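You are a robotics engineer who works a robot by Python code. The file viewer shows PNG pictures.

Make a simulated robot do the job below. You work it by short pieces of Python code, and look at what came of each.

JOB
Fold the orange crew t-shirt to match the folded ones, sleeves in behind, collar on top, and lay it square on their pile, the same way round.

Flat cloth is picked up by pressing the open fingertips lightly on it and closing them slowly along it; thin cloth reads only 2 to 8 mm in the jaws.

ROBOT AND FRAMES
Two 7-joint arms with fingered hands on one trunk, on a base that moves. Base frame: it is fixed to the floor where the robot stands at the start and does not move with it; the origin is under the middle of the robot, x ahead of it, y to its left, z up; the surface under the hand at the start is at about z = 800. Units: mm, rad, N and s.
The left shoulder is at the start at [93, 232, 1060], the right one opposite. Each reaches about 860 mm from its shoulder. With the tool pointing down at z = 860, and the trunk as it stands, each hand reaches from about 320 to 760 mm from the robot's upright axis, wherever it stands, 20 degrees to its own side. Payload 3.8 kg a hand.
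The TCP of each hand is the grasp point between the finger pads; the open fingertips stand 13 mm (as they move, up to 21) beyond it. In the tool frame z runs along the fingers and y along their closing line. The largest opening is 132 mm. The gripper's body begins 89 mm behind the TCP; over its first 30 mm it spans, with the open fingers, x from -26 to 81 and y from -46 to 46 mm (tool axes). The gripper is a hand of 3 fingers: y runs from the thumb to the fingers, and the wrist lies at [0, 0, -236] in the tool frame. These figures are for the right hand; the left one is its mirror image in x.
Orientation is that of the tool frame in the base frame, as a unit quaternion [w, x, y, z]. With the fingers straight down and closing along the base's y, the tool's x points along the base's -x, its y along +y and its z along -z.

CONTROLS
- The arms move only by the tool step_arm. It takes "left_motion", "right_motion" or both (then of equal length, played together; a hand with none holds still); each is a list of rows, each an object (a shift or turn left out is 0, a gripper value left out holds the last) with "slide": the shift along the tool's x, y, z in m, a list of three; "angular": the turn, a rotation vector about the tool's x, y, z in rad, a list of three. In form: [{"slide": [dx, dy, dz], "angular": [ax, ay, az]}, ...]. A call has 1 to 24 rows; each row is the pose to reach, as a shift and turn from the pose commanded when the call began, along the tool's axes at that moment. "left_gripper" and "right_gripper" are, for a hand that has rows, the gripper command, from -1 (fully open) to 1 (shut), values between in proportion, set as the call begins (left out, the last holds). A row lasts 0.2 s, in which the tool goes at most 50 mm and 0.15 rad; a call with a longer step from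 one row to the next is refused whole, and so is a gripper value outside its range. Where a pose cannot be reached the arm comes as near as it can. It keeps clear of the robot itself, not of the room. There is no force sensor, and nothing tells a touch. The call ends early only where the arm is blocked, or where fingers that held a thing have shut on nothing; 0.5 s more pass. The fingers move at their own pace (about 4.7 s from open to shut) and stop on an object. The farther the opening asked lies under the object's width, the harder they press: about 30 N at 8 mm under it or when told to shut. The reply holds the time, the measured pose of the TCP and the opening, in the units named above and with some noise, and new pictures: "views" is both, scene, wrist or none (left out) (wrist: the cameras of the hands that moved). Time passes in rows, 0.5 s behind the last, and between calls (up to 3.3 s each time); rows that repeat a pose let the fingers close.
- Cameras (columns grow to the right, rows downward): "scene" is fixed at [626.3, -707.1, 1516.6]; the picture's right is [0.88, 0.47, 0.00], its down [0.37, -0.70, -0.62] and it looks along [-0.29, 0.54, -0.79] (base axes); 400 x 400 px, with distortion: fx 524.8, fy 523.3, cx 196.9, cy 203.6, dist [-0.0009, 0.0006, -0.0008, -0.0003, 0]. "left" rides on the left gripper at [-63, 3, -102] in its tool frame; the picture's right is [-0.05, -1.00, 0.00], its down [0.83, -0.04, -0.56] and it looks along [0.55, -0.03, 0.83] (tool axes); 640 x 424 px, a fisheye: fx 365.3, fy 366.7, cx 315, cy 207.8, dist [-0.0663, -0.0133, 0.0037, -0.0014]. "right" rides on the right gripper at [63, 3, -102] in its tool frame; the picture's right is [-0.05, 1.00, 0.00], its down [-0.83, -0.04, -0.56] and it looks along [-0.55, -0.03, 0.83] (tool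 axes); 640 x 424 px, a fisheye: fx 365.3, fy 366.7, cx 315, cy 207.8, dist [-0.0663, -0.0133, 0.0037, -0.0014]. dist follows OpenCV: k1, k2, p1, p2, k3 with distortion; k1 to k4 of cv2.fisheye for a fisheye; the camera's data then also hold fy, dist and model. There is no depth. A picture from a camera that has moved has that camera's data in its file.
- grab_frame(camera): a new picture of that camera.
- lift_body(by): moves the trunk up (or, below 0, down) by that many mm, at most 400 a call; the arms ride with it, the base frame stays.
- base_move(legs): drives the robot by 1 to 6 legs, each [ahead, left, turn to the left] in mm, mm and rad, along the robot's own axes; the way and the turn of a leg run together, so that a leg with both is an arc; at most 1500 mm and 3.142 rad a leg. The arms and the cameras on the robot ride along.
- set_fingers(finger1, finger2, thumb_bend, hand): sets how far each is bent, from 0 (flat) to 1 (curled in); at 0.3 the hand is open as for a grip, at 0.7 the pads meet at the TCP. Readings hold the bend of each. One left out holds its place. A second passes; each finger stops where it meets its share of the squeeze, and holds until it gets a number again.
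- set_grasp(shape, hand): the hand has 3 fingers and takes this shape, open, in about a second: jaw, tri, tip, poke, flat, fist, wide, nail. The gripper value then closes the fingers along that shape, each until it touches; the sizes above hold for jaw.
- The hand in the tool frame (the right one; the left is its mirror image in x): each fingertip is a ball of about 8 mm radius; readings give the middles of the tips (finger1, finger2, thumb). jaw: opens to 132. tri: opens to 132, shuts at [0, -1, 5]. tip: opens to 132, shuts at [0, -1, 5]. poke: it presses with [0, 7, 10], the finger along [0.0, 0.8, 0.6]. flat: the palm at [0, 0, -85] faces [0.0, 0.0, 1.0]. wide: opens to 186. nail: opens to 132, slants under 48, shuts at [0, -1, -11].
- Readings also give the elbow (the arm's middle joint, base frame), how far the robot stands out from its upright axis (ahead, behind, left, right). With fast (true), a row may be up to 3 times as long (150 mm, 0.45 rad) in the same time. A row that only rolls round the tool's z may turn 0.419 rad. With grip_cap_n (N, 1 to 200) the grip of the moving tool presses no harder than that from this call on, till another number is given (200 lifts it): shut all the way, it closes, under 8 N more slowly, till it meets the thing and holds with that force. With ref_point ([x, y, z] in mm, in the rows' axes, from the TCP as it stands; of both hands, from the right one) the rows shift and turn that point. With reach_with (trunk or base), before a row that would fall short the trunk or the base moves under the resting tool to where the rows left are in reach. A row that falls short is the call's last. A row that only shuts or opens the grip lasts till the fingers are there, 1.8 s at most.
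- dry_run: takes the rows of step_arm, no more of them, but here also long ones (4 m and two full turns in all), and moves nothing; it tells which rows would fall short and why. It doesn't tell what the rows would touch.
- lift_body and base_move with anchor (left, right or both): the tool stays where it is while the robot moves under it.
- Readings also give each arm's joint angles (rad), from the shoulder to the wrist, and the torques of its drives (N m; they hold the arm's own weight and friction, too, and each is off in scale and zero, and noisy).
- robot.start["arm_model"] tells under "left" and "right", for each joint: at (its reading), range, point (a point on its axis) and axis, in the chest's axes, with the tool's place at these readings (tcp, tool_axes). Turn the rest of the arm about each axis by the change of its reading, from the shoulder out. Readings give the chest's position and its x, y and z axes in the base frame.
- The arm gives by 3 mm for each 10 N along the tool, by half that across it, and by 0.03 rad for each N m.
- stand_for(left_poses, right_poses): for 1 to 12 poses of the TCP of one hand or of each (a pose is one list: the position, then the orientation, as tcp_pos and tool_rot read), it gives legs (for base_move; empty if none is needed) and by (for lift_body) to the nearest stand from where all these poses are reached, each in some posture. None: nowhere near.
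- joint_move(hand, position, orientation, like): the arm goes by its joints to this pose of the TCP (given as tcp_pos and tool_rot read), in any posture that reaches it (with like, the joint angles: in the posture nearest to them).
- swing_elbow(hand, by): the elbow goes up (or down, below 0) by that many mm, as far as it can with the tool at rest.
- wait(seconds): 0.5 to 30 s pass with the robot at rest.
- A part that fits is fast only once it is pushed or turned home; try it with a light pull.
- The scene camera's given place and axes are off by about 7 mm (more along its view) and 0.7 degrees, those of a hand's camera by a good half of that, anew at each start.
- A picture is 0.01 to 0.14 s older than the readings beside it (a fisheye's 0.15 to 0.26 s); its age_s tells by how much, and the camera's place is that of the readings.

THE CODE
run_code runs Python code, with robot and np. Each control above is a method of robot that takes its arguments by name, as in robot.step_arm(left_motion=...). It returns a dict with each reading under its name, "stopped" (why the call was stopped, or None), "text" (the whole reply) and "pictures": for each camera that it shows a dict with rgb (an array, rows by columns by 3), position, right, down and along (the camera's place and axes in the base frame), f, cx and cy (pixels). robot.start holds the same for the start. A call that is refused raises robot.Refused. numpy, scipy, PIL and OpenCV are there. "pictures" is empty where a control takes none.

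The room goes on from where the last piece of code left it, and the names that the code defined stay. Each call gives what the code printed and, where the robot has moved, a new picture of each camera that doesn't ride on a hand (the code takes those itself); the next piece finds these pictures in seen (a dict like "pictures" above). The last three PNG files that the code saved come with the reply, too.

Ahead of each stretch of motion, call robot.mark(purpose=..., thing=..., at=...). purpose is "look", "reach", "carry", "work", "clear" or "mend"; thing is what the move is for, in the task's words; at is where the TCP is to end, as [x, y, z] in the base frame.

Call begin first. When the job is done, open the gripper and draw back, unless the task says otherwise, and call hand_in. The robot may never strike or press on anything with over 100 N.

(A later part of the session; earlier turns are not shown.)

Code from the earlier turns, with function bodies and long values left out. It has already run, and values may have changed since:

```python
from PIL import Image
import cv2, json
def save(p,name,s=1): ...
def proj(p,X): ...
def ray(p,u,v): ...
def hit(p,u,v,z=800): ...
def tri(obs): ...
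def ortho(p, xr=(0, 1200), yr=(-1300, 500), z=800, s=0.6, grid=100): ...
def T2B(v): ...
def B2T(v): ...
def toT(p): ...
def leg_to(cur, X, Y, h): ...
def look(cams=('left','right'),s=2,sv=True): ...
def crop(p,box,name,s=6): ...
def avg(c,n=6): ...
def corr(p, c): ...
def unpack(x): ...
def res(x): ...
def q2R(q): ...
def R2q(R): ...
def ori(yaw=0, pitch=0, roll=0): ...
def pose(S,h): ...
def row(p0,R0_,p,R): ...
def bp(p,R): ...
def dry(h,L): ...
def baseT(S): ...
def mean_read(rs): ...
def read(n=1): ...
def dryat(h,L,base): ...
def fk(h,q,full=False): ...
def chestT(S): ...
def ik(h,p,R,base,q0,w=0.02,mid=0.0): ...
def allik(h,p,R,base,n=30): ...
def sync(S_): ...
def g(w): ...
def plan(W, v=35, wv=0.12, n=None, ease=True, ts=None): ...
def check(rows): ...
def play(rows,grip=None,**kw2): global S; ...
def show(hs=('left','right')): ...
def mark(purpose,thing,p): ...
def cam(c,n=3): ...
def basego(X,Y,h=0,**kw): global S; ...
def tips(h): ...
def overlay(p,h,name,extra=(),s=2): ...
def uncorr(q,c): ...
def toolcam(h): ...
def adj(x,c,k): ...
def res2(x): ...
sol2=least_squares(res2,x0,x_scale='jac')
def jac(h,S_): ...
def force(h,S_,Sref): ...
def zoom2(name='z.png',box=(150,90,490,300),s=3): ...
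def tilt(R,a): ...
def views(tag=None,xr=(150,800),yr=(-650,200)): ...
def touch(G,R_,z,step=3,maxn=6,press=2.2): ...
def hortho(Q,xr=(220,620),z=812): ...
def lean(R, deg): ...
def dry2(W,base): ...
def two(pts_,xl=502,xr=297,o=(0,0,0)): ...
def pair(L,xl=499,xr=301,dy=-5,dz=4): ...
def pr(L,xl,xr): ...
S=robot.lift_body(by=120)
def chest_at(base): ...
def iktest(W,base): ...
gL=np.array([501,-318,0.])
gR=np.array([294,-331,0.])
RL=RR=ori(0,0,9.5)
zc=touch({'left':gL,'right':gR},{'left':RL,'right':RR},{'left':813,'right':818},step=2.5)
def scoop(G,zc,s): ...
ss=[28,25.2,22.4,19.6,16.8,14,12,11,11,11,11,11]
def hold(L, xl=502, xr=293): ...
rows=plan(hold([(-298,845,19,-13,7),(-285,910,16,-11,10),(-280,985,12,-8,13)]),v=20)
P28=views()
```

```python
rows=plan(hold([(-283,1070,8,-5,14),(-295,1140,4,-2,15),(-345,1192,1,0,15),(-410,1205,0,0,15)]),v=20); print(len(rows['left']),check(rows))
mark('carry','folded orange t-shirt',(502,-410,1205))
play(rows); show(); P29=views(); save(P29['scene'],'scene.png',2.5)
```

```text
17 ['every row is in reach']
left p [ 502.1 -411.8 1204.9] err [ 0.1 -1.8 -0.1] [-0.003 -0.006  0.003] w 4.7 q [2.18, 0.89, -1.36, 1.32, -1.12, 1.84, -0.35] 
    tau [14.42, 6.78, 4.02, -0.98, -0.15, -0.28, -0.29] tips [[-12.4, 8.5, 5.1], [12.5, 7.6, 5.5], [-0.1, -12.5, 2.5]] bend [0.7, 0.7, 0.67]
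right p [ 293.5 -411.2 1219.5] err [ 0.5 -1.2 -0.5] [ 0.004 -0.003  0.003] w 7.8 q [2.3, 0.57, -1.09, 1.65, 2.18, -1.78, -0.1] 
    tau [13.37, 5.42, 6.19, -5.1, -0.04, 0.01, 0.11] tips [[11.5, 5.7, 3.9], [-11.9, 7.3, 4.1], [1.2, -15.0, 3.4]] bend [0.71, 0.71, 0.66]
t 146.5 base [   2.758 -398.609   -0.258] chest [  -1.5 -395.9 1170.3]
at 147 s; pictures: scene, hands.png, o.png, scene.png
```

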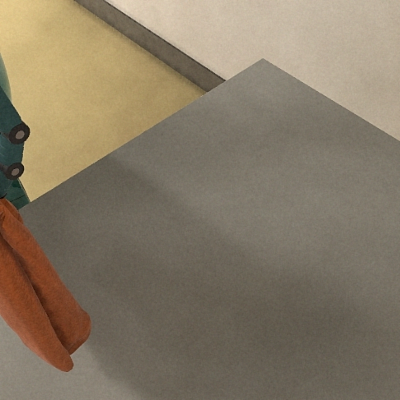

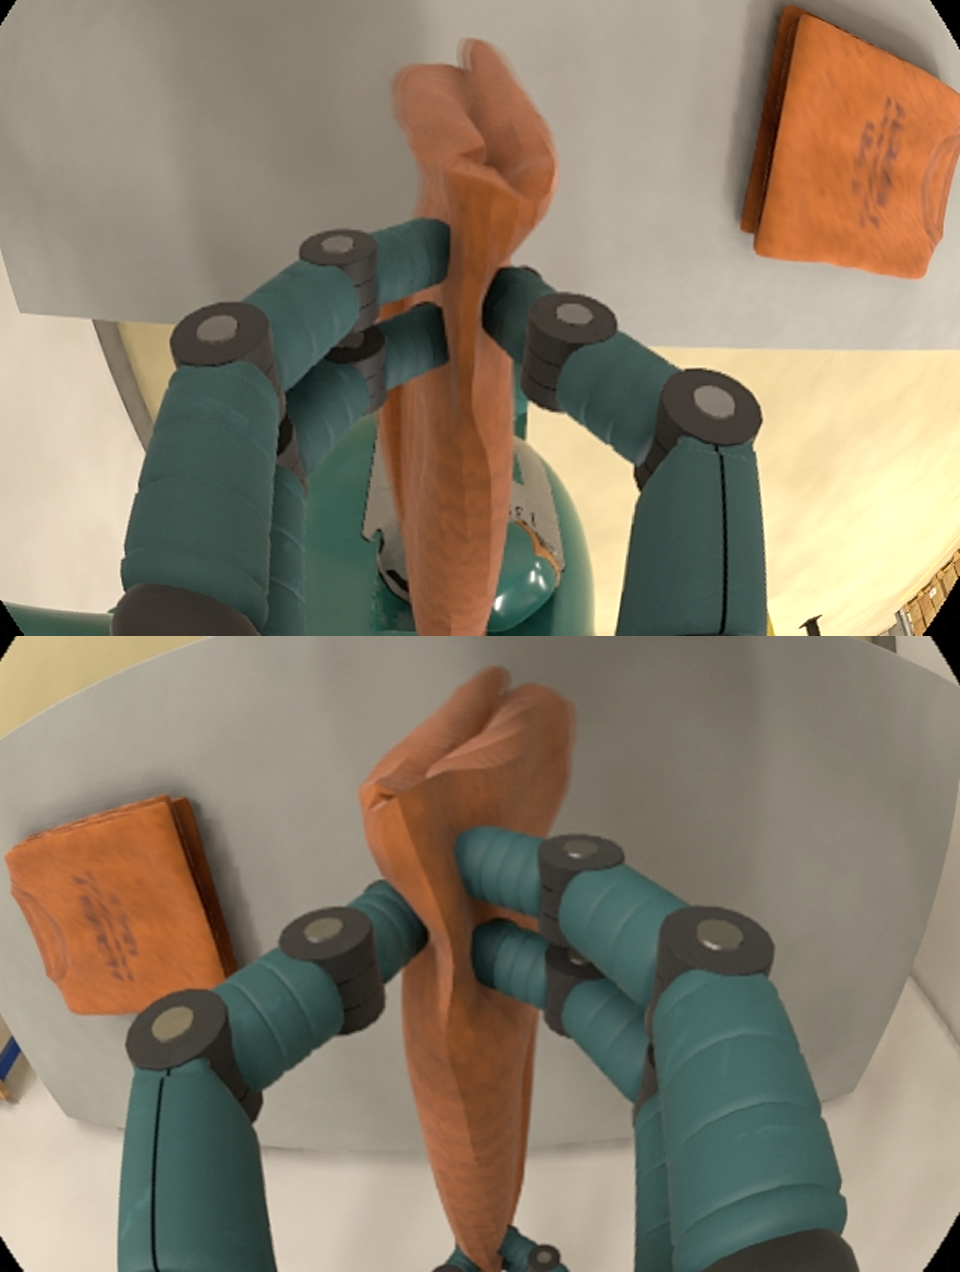

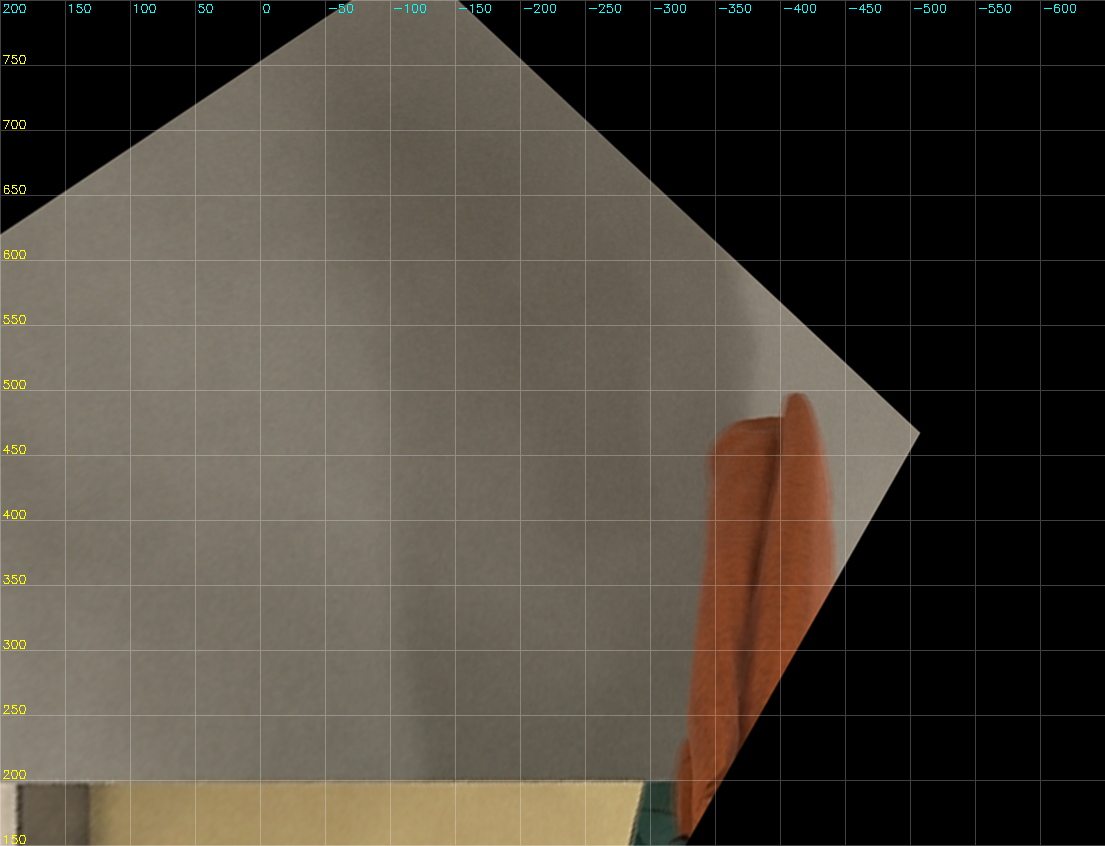

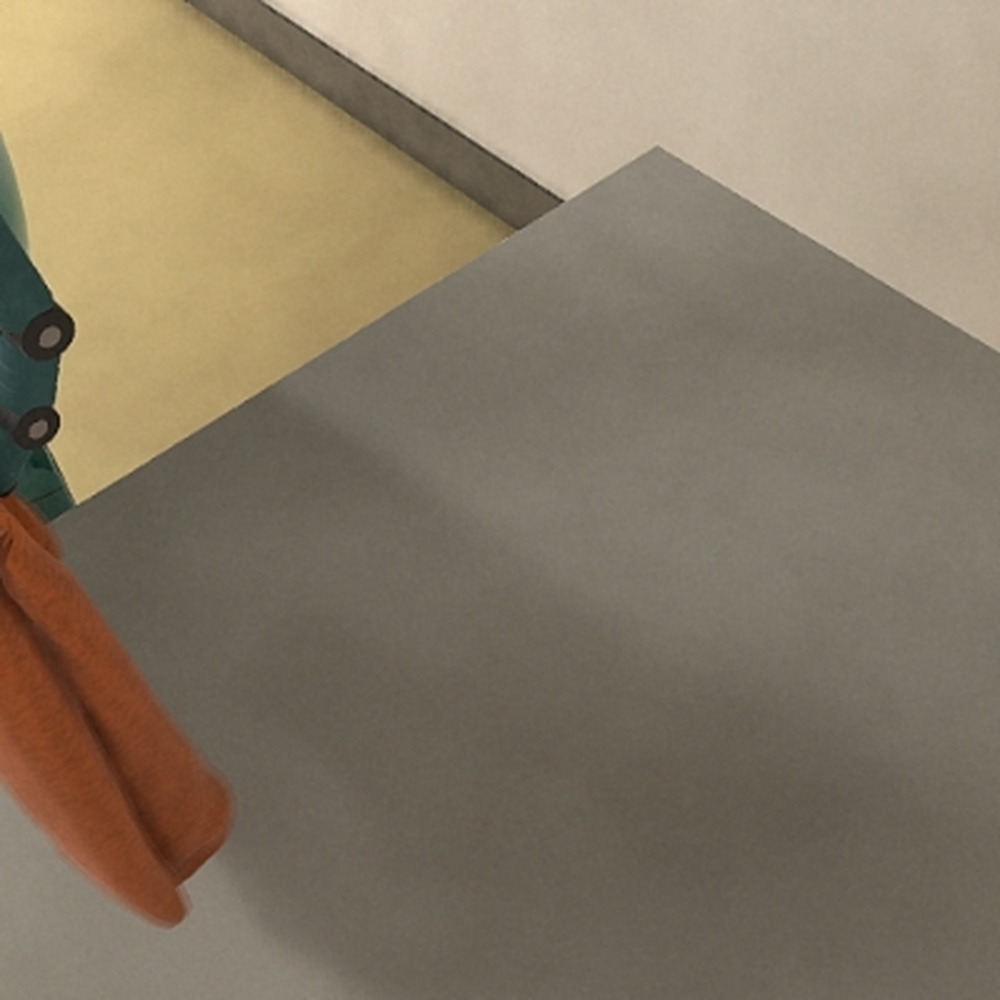

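```python
Q={c:cam(c,4) for c in('left','right')}
R1=adj(sol2.x,'right',1)
Image.fromarray(np.hstack([ortho(p,xr=(300,700),yr=(-1100,-680),z=850,s=1.5,grid=50) for p in (Q['left'],Q['right'])])).save('o2.png')
crop(Q['left'],(480,0,640,200),'a.png',5); crop(Q['right'],(0,90,170,270),'b.png',5)
```

```text
at 149 s; pictures: o2.png, a.png, b.png
```

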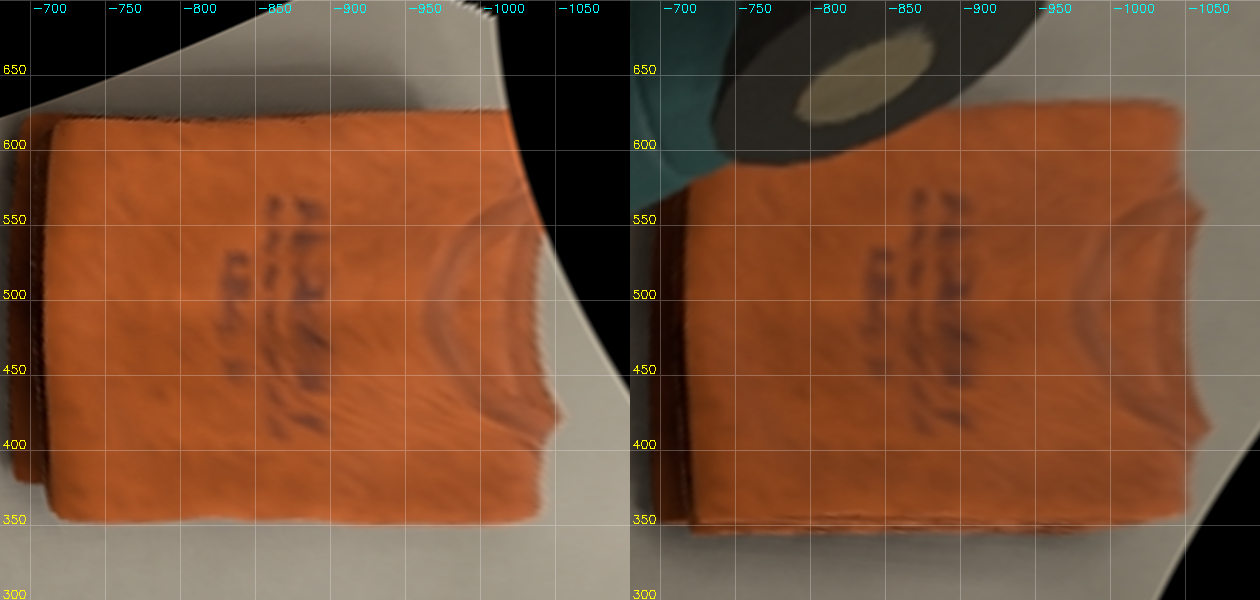

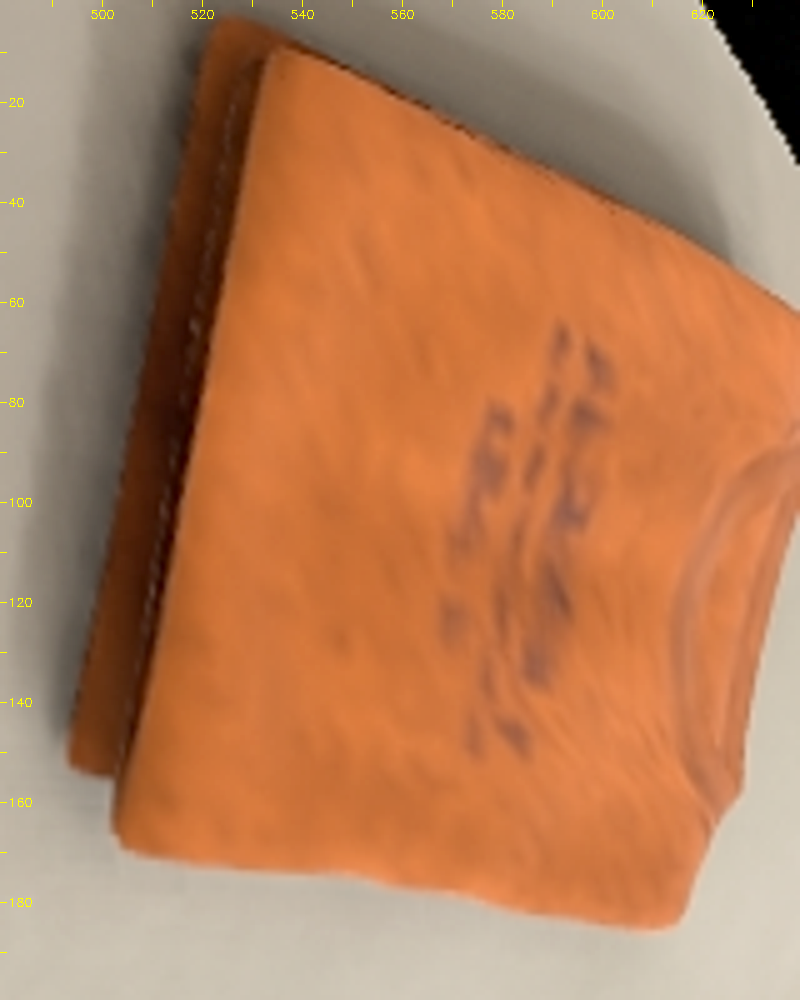

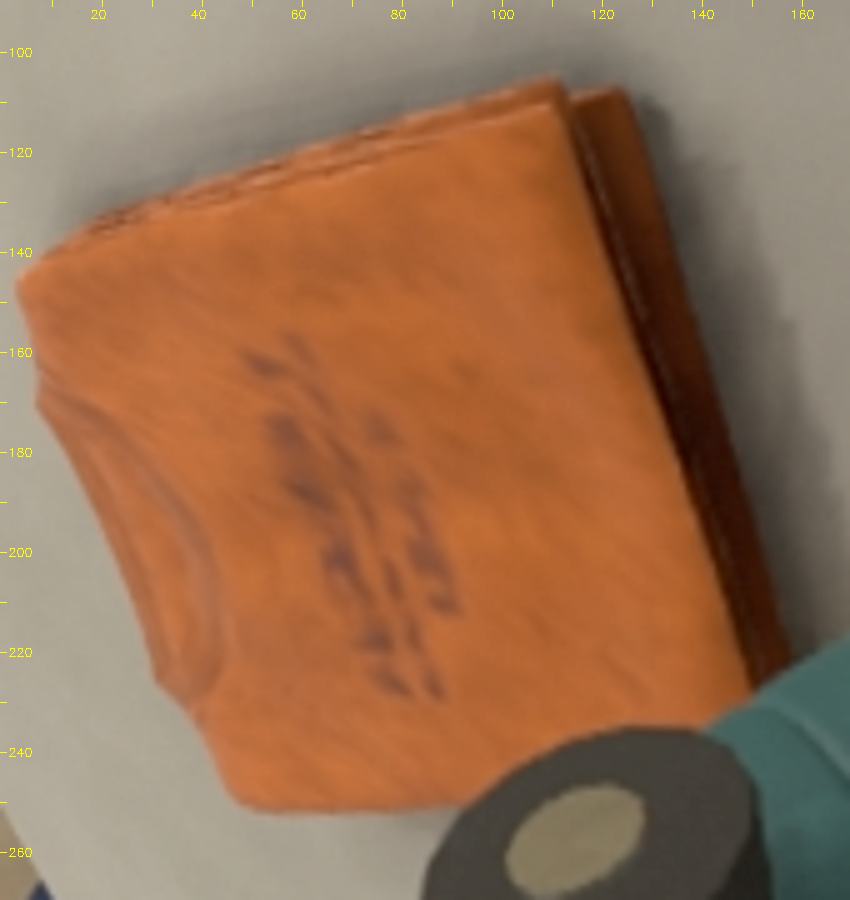

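```python
mark('carry','folded orange t-shirt',(593,-902,1205))
basego(94,-890,-0.26); show(); print(S['stands out'])
P30=views()
```

```text
stopped None
left p [ 597.2 -900.1 1204.7] err [0. 0. 0.] [0. 0. 0.] w 4.7 q [2.18, 0.89, -1.36, 1.32, -1.12, 1.84, -0.35] 
    tau [14.32, 6.9, 3.36, -0.91, -0.21, -0.03, -0.17] tips [[-12.4, 8.5, 5.1], [12.5, 7.6, 5.5], [-0.1, -12.5, 2.5]] bend [0.7, 0.7, 0.67]
right p [ 388.7 -901.3 1219.3] err [0. 0. 0.] [0. 0. 0.] w 7.8 q [2.3, 0.57, -1.09, 1.65, 2.18, -1.78, -0.1] 
    tau [13.22, 6.12, 6.24, -5.01, 0.0, 0.08, 0.11] tips [[11.5, 5.8, 5.1], [-11.9, 7.3, 4.1], [1.2, -15.0, 3.4]] bend [0.71, 0.71, 0.66]
t 154.2 base [  94.166 -892.675   -0.253] chest [  93.6 -889.4 1170.3]
[570.0, 280.0, 400.0, 310.0]
at 155 s; pictures: scene, hands.png, o.png
```

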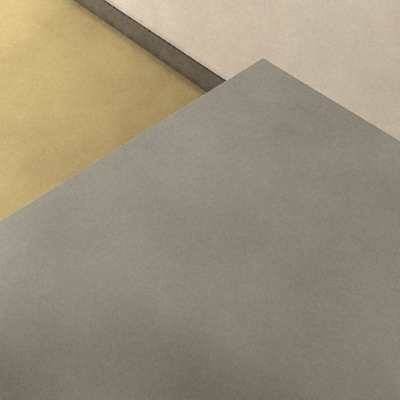

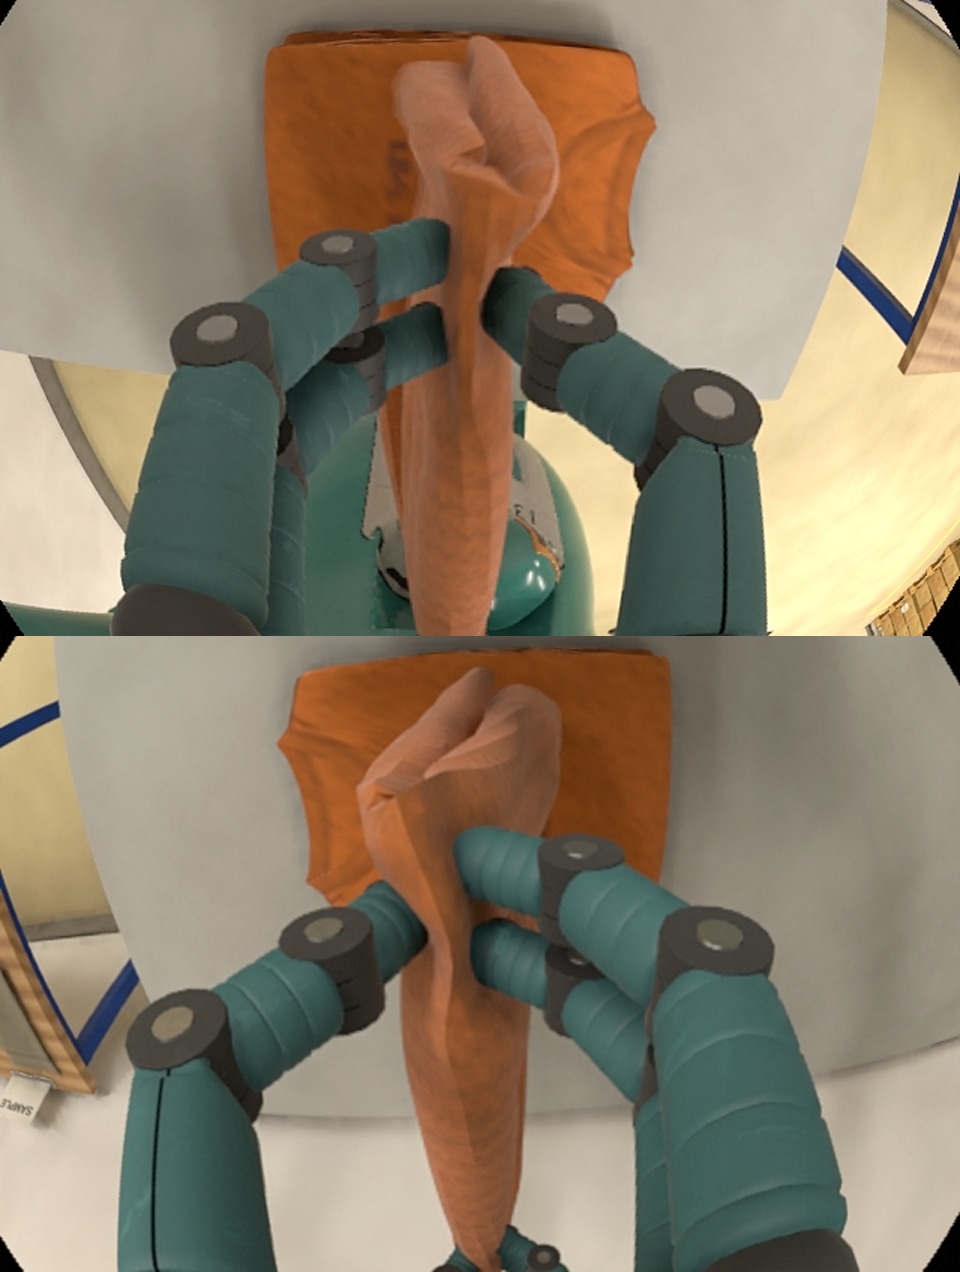

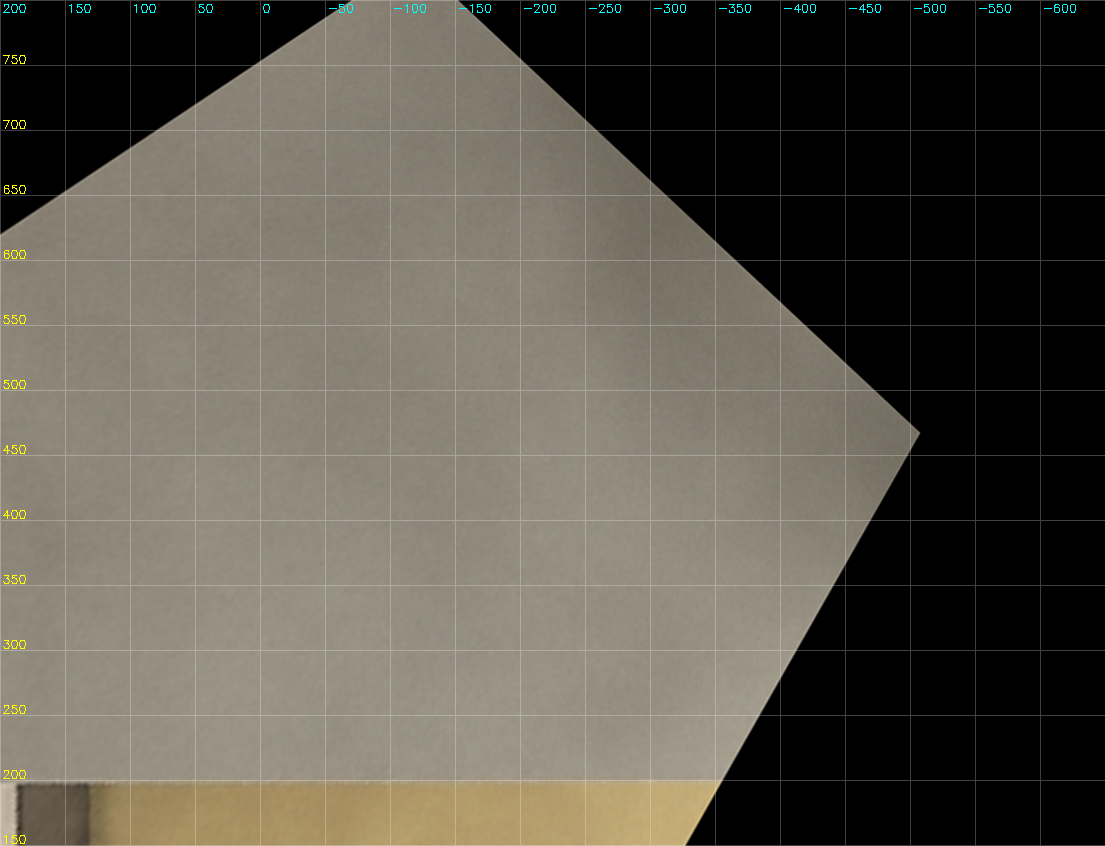

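```python
Q={c:cam(c,4) for c in('left','right')}
Image.fromarray(np.hstack([ortho(p,xr=(300,700),yr=(-1100,-680),z=852,s=1.5,grid=50) for p in (Q['left'],Q['right'])])).save('o2.png')
print('collar tips',tri([(Q['left'],655/1.5,125/1.5),(Q['right'],307/1.5,(881-636)/1.5)]),tri([(Q['left'],633/1.5,263/1.5),(Q['right'],278/1.5,(744-636)/1.5)]))
for z in (700,900,1100): print(z,hit(Q['left'],903/1.5,372/1.5,z).round(),hit(Q['right'],97/1.5,(1090-636)/1.5,z).round())
XL,XR=593,384
L=[(-1020,1205,-2,0,15),(-1100,1190,-6,0,15),(-1115,1135,-8,0,15),(-1040,1128,-10,1,15),(-975,1105,-11,3,13),(-860,995,-12,7,10),(-765,900,-12,10,7),(-735,885,-12,10,6),(-690,895,-3,10,6)]
W=hold(L,XL,XR); rows=plan(W,v=40); print(check(rows))
b_=baseT(S); iktest(W,b_)
q=np.array(S['right_joint angles'])
for p,R in W['right'][:3]:
    q,e,el=ik('right',p,R,b_,q,0.02,0.1); print(el.round())
```

```text
collar tips (array([  563.69625517, -1074.18952621,   837.39300013]), [2.6606030856682796, 2.6606030856679186]) (array([  417.24702033, -1078.89685539,   836.54847379]), [1.928069761416574, 1.9280697614165394])
700 [  161. -1830.   700.] [ 1097. -1810.   700.]
900 [  327. -1524.   900.] [  849. -1515.   900.]
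1100 [  492. -1218.  1100.] [  600. -1220.  1100.]
['every row is in reach']
     left 0(j6 0.30) 0(j6 0.29) 0(j6 0.45) 0(j6 0.55) 0(j6 0.61) 0(j4 0.68) 0(j4 0.60) 0(j4 0.60) 0(j4 0.59)
     right 0(j6 0.28) 0(j6 0.25) 0(j6 0.34) 0(j6 0.37) 0(j6 0.40) 0(j6 0.52) 0(j2 0.23) 0(j2 0.11) 0(j2 0.10)
[  270. -1282.  1399.]
[  231. -1328.  1393.]
[  235. -1341.  1375.]
at 156 s; pictures: scene, o2.png
```

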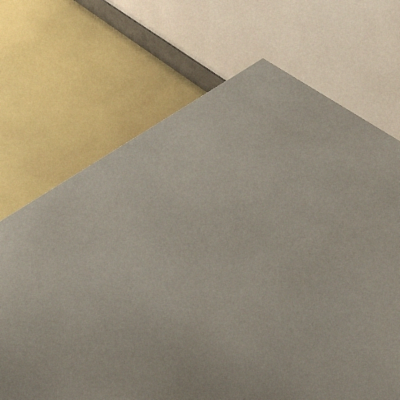

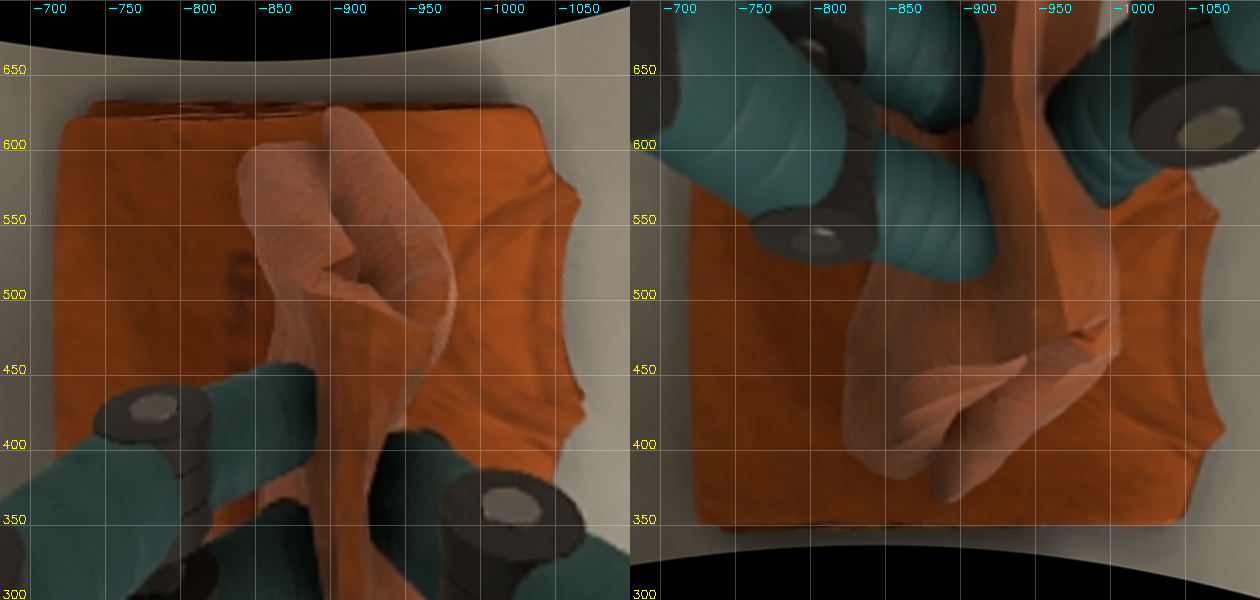

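```python
L=[(-1010,1203,-2,0,15),(-1095,1190,-6,0,15),(-1130,1155,-8,0,15),(-1095,1120,-9,0,15),(-1040,1107,-10,1,15),(-985,1097,-11,3,14)]
rows=plan(hold(L,XL,XR),v=20); print(len(rows['left']),check(rows))
mark('carry','folded orange t-shirt onto the pile',(XL,-985,1097))
play(rows); show(); P31=views()
```

```text
23 ['every row is in reach']
left p [ 592.5 -985.6 1097. ] err [-0.5 -0.6  0. ] [ 0.    -0.004 -0.001] w 4.7 q [2.0, 0.82, -1.36, 1.47, -1.21, 1.46, -0.22] 
    tau [14.89, 8.56, 4.39, -0.64, -0.22, -0.28, -0.3] tips [[-12.1, 8.0, 4.6], [12.5, 7.6, 5.5], [-0.1, -12.5, 2.5]] bend [0.7, 0.7, 0.67]
right p [ 383.5 -981.5 1111. ] err [-0.5  0.5  0. ] [-0.001  0.     0.   ] w 7.8 q [2.25, 0.71, -1.36, 1.98, 2.09, -1.64, -0.09] 
    tau [12.87, 4.94, 6.54, -5.13, 0.09, -0.28, 0.07] tips [[11.9, 5.3, 4.4], [-11.9, 7.3, 4.1], [1.2, -15.0, 3.4]] bend [0.71, 0.71, 0.66]
t 160.9 base [  94.105 -892.803   -0.253] chest [  93.1 -889.4 1170.5]
at 162 s; pictures: scene, hands.png, o.png
```

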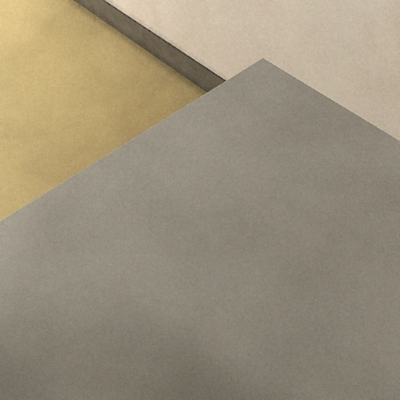

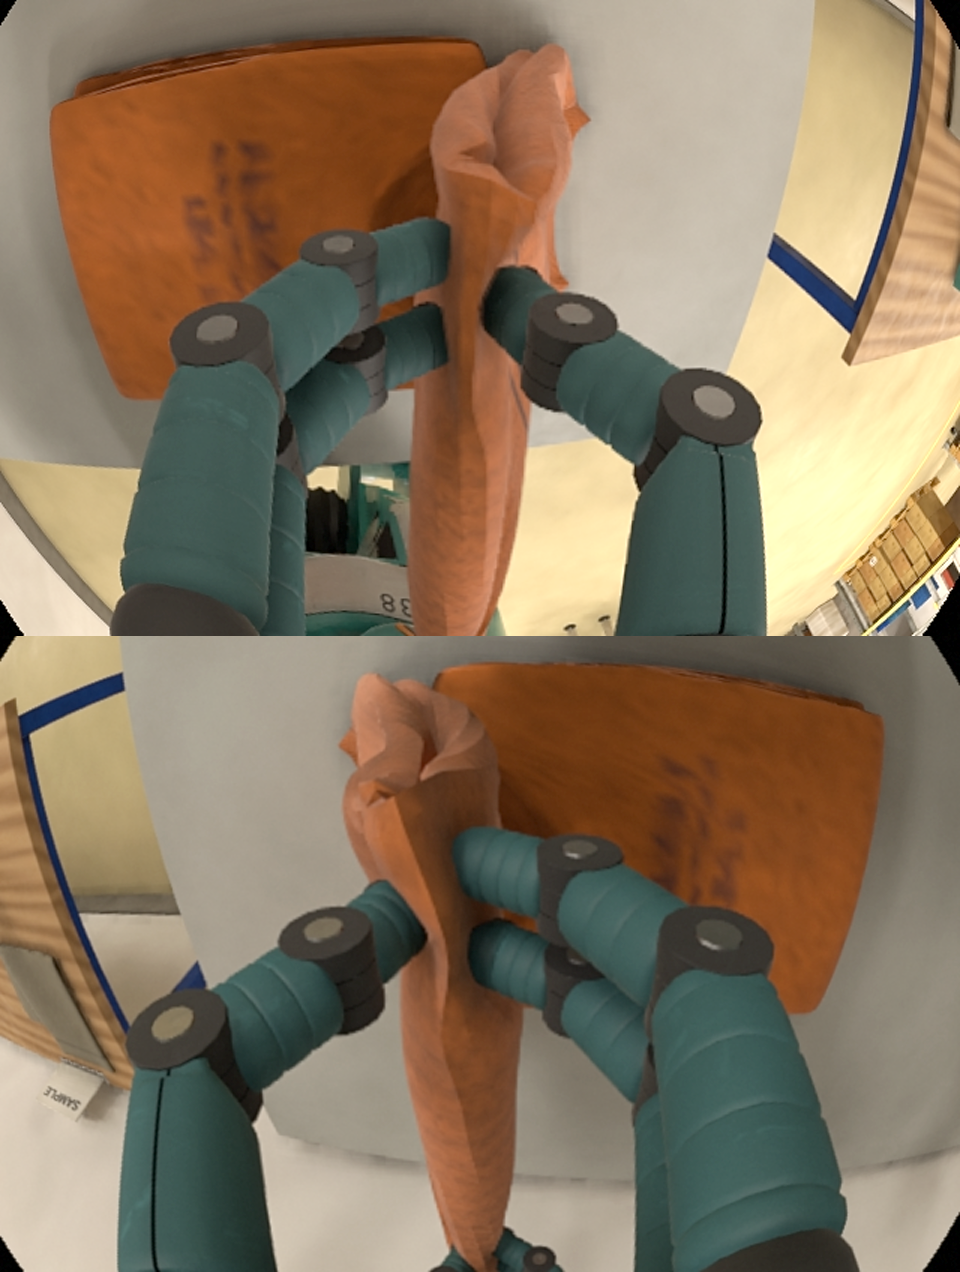

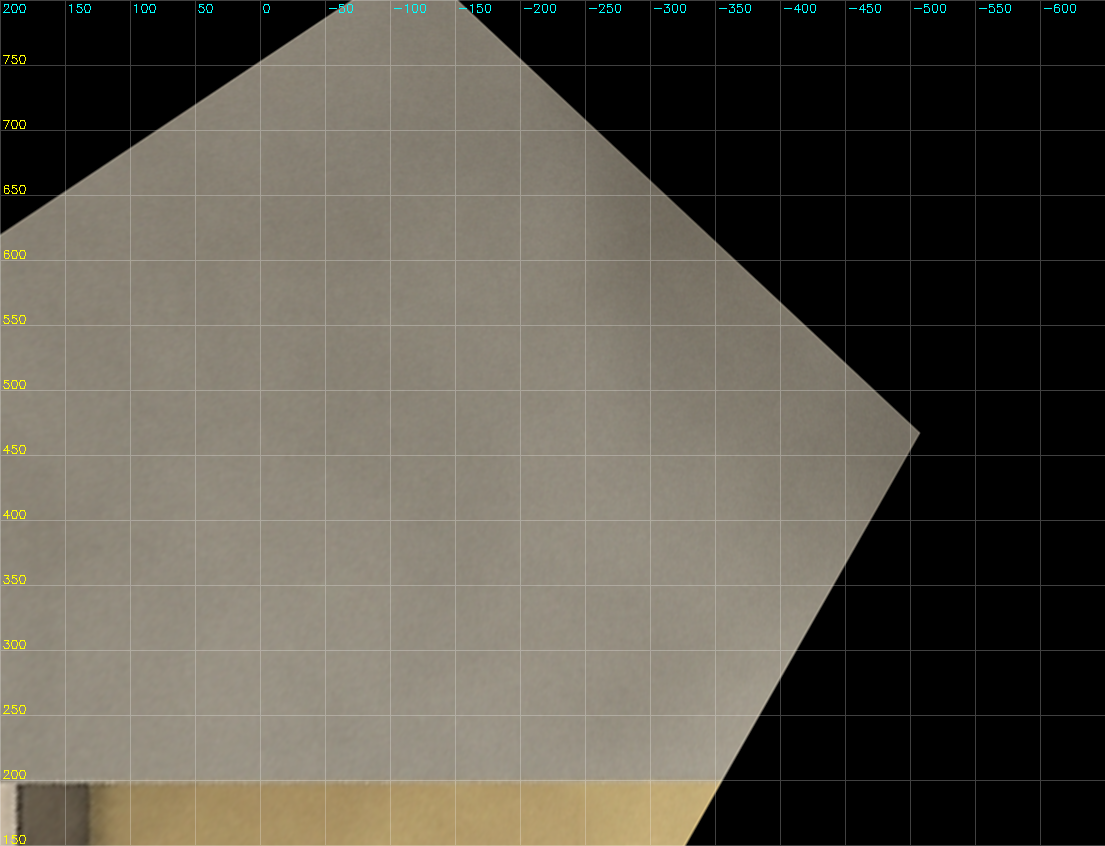

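```python
print(hit(P31['left'],591/1.5,120/1.5,802).round(),hit(P31['right'],338/1.5,108/1.5,802).round())
L=[(-930,1066,-12,4,13),(-865,1005,-12,6,11),(-815,950,-12,8,9)]
rows=plan(hold(L,XL,XR),v=18); print(len(rows['left']),check(rows))
mark('carry','folded orange t-shirt onto the pile',(XL,-815,950))
play(rows); show()
def pviews(z=865):
    Q={c:cam(c) for c in('left','right')}
    ims=[np.clip((cv2.resize(Q[c]['rgb'],None,fx=1.5,fy=1.5,interpolation=cv2.INTER_CUBIC)/255.)**0.8*290,0,255).astype('u1') for c in('left','right')]
    Image.fromarray(np.vstack(ims)).save('hands.png')
    Image.fromarray(np.hstack([ortho(Q[h],xr=(300,700),yr=(-1130,-660),z=z,s=1.4,grid=50) for h in Q])).save('o2.png')
    return Q
P32=pviews()
```

```text
[  567. -1142.   802.] [  410. -1150.   802.]
15 ['every row is in reach']
left p [ 593.3 -814.2  949.8] err [ 0.3  0.8 -0.2] [-0.     0.001 -0.002] w 4.7 q [1.65, 1.27, -1.44, 1.89, -1.37, 1.18, -0.38] 
    tau [12.56, 7.64, 4.56, 0.06, -0.21, -0.37, -0.24] tips [[-12.1, 8.0, 4.6], [12.5, 7.6, 5.5], [-0.1, -12.5, 2.5]] bend [0.7, 0.7, 0.67]
right p [ 383.8 -806.5  958.3] err [-0.2  0.5 -0.7] [0.    0.003 0.002] w 7.8 q [2.19, 0.05, -1.53, 1.57, 1.92, -1.43, 0.07] 
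    tau [12.47, 8.3, 6.75, -2.65, -0.05, 0.02, 0.11] tips [[11.9, 5.3, 4.4], [-11.9, 7.3, 4.1], [1.2, -15.0, 3.4]] bend [0.71, 0.71, 0.66]
t 168.6 base [  94.2   -892.77    -0.253] chest [  93.1 -889.1 1170.8]
at 169 s; pictures: scene, hands.png, o2.png
```

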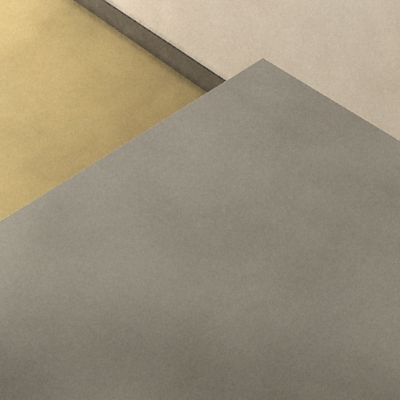

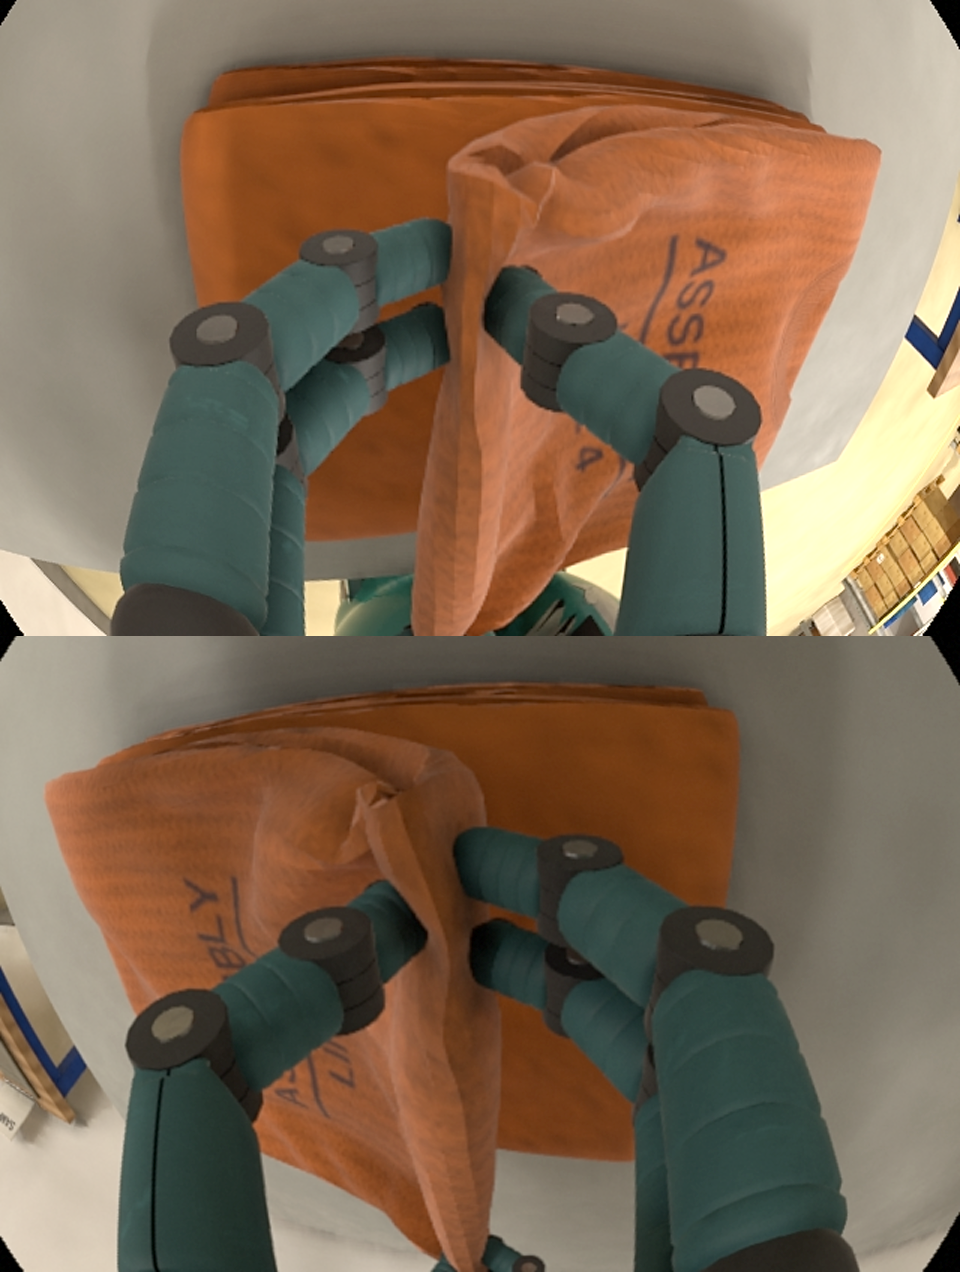

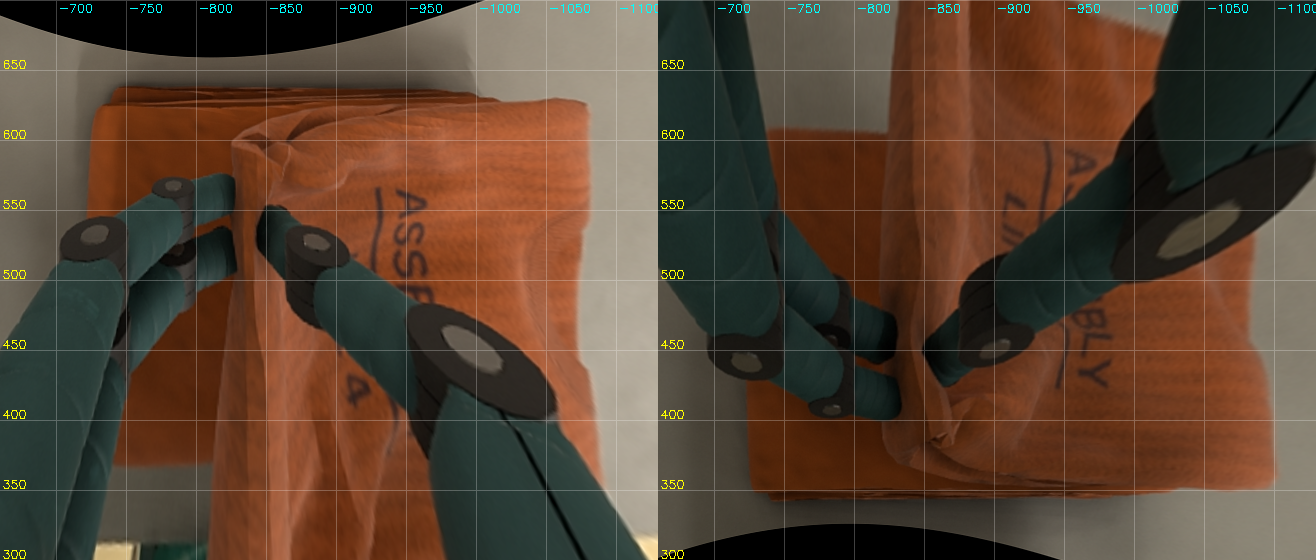

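```python
L=[(-780,915,-12,10,7),(-750,894,-12,12,6)]
rows=plan(hold(L,XL,XR),v=13); print(len(rows['left']),check(rows))
mark('carry','folded orange t-shirt onto the pile',(XL,-750,894))
play(rows); show(); P33=pviews()
```

```text
9 ['every row is in reach']
left p [ 593.2 -749.9  894.6] err [0.2 0.1 0.6] [ 0.     0.003 -0.002] w 4.7 q [1.5, 1.39, -1.48, 1.92, -1.43, 1.07, -0.51] 
    tau [11.68, 9.4, 3.88, 0.35, -0.33, -0.18, -0.25] tips [[-12.1, 8.0, 4.6], [12.5, 7.6, 5.5], [-0.1, -12.5, 2.5]] bend [0.7, 0.7, 0.67]
right p [ 383.5 -737.5  900.4] err [-0.5  0.5  0.4] [-0.002  0.004  0.004] w 7.8 q [2.13, -0.22, -1.57, 1.24, 1.87, -1.42, 0.01] 
    tau [11.66, 7.8, 6.5, -3.19, 0.01, 0.02, 0.08] tips [[11.9, 5.3, 4.4], [-11.9, 7.3, 4.1], [1.2, -15.0, 3.4]] bend [0.71, 0.71, 0.66]
t 171.2 base [  94.2   -892.77    -0.253] chest [  93.1 -889.2 1170.8]
at 172 s; pictures: scene, hands.png, o2.png
```

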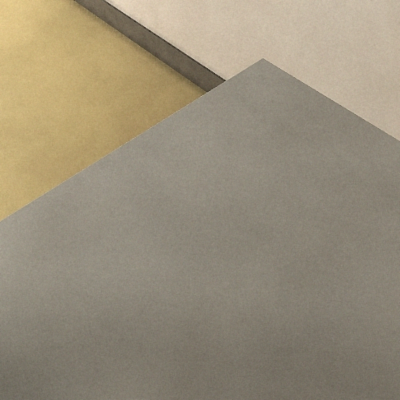

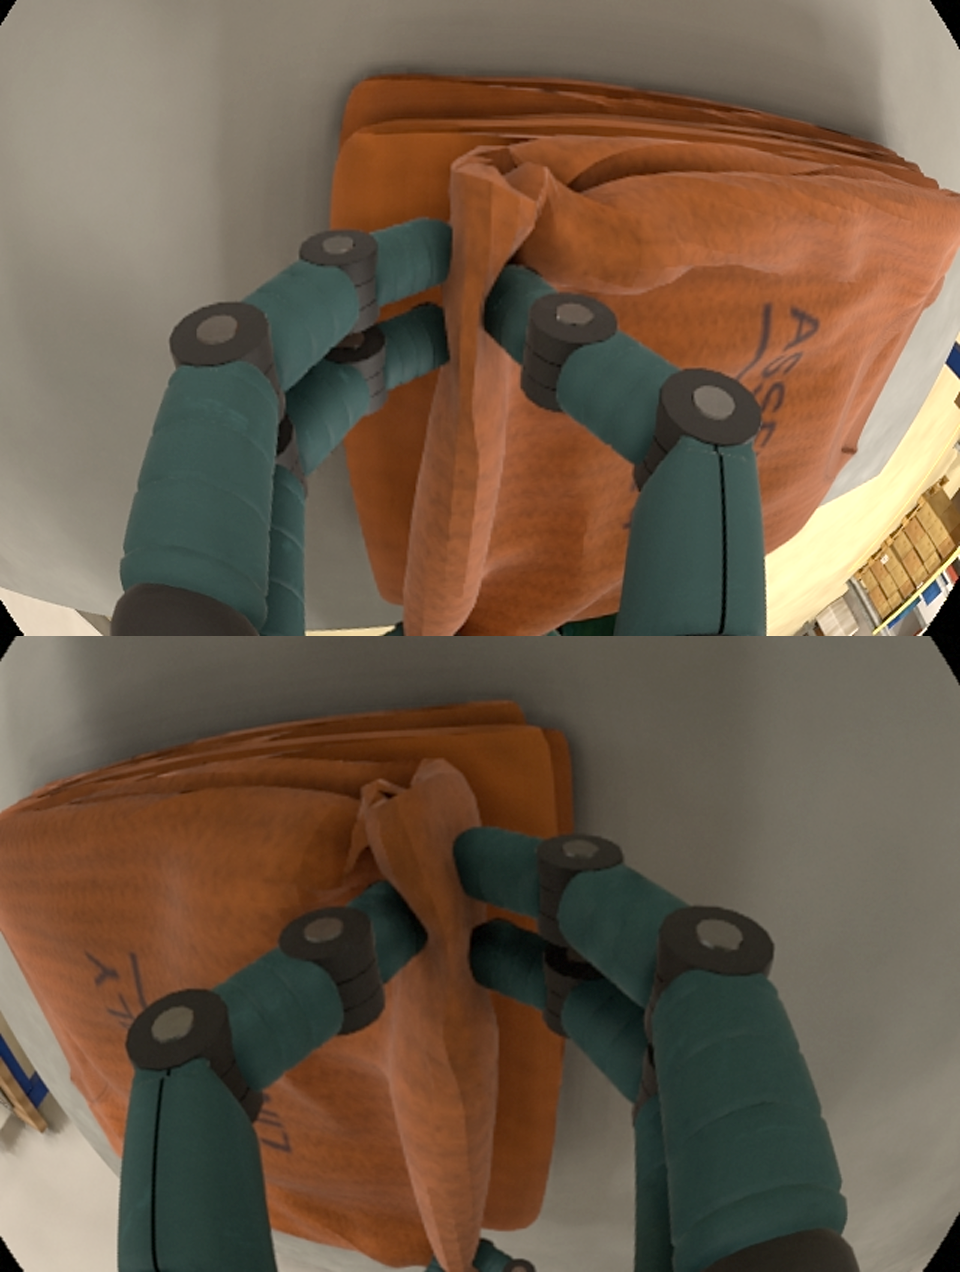

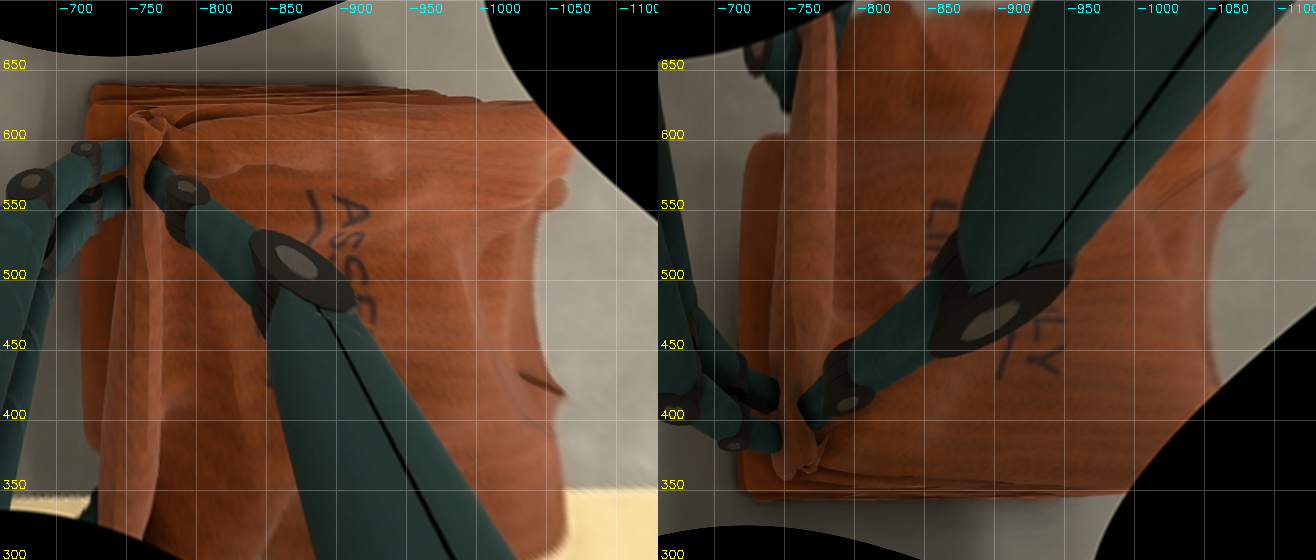

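```python
crop(P33['left'],(480,80,640,400),'a.png',4); crop(P33['right'],(0,90,160,410),'b.png',4)
Image.fromarray(np.hstack([np.asarray(Image.open('a.png')),np.asarray(Image.open('b.png'))])).save('c.png')
import os; os.remove('a.png'); os.remove('b.png')
print(tri([(P33['left'],936/1.5,303/1.5),(P33['right'],70/1.5,444/1.5)]))
for z in (850,860,870): print(z,hit(P33['left'],936/1.5,303/1.5,z).round(),hit(P33['left'],857/1.5,451/1.5,z).round(),hit(P33['right'],70/1.5,444/1.5,z).round())
```

```text
(array([  553.50577504, -1061.05337375,   869.61722627]), [2.175229899697182, 2.175229899697422])
850 [  539. -1106.   850.] [  391. -1104.   850.] [  593. -1122.   850.]
860 [  547. -1080.   860.] [  409. -1078.   860.] [  575. -1094.   860.]
870 [  556. -1054.   870.] [  428. -1052.   870.] [  556. -1066.   870.]
at 172 s; pictures: c.png
```

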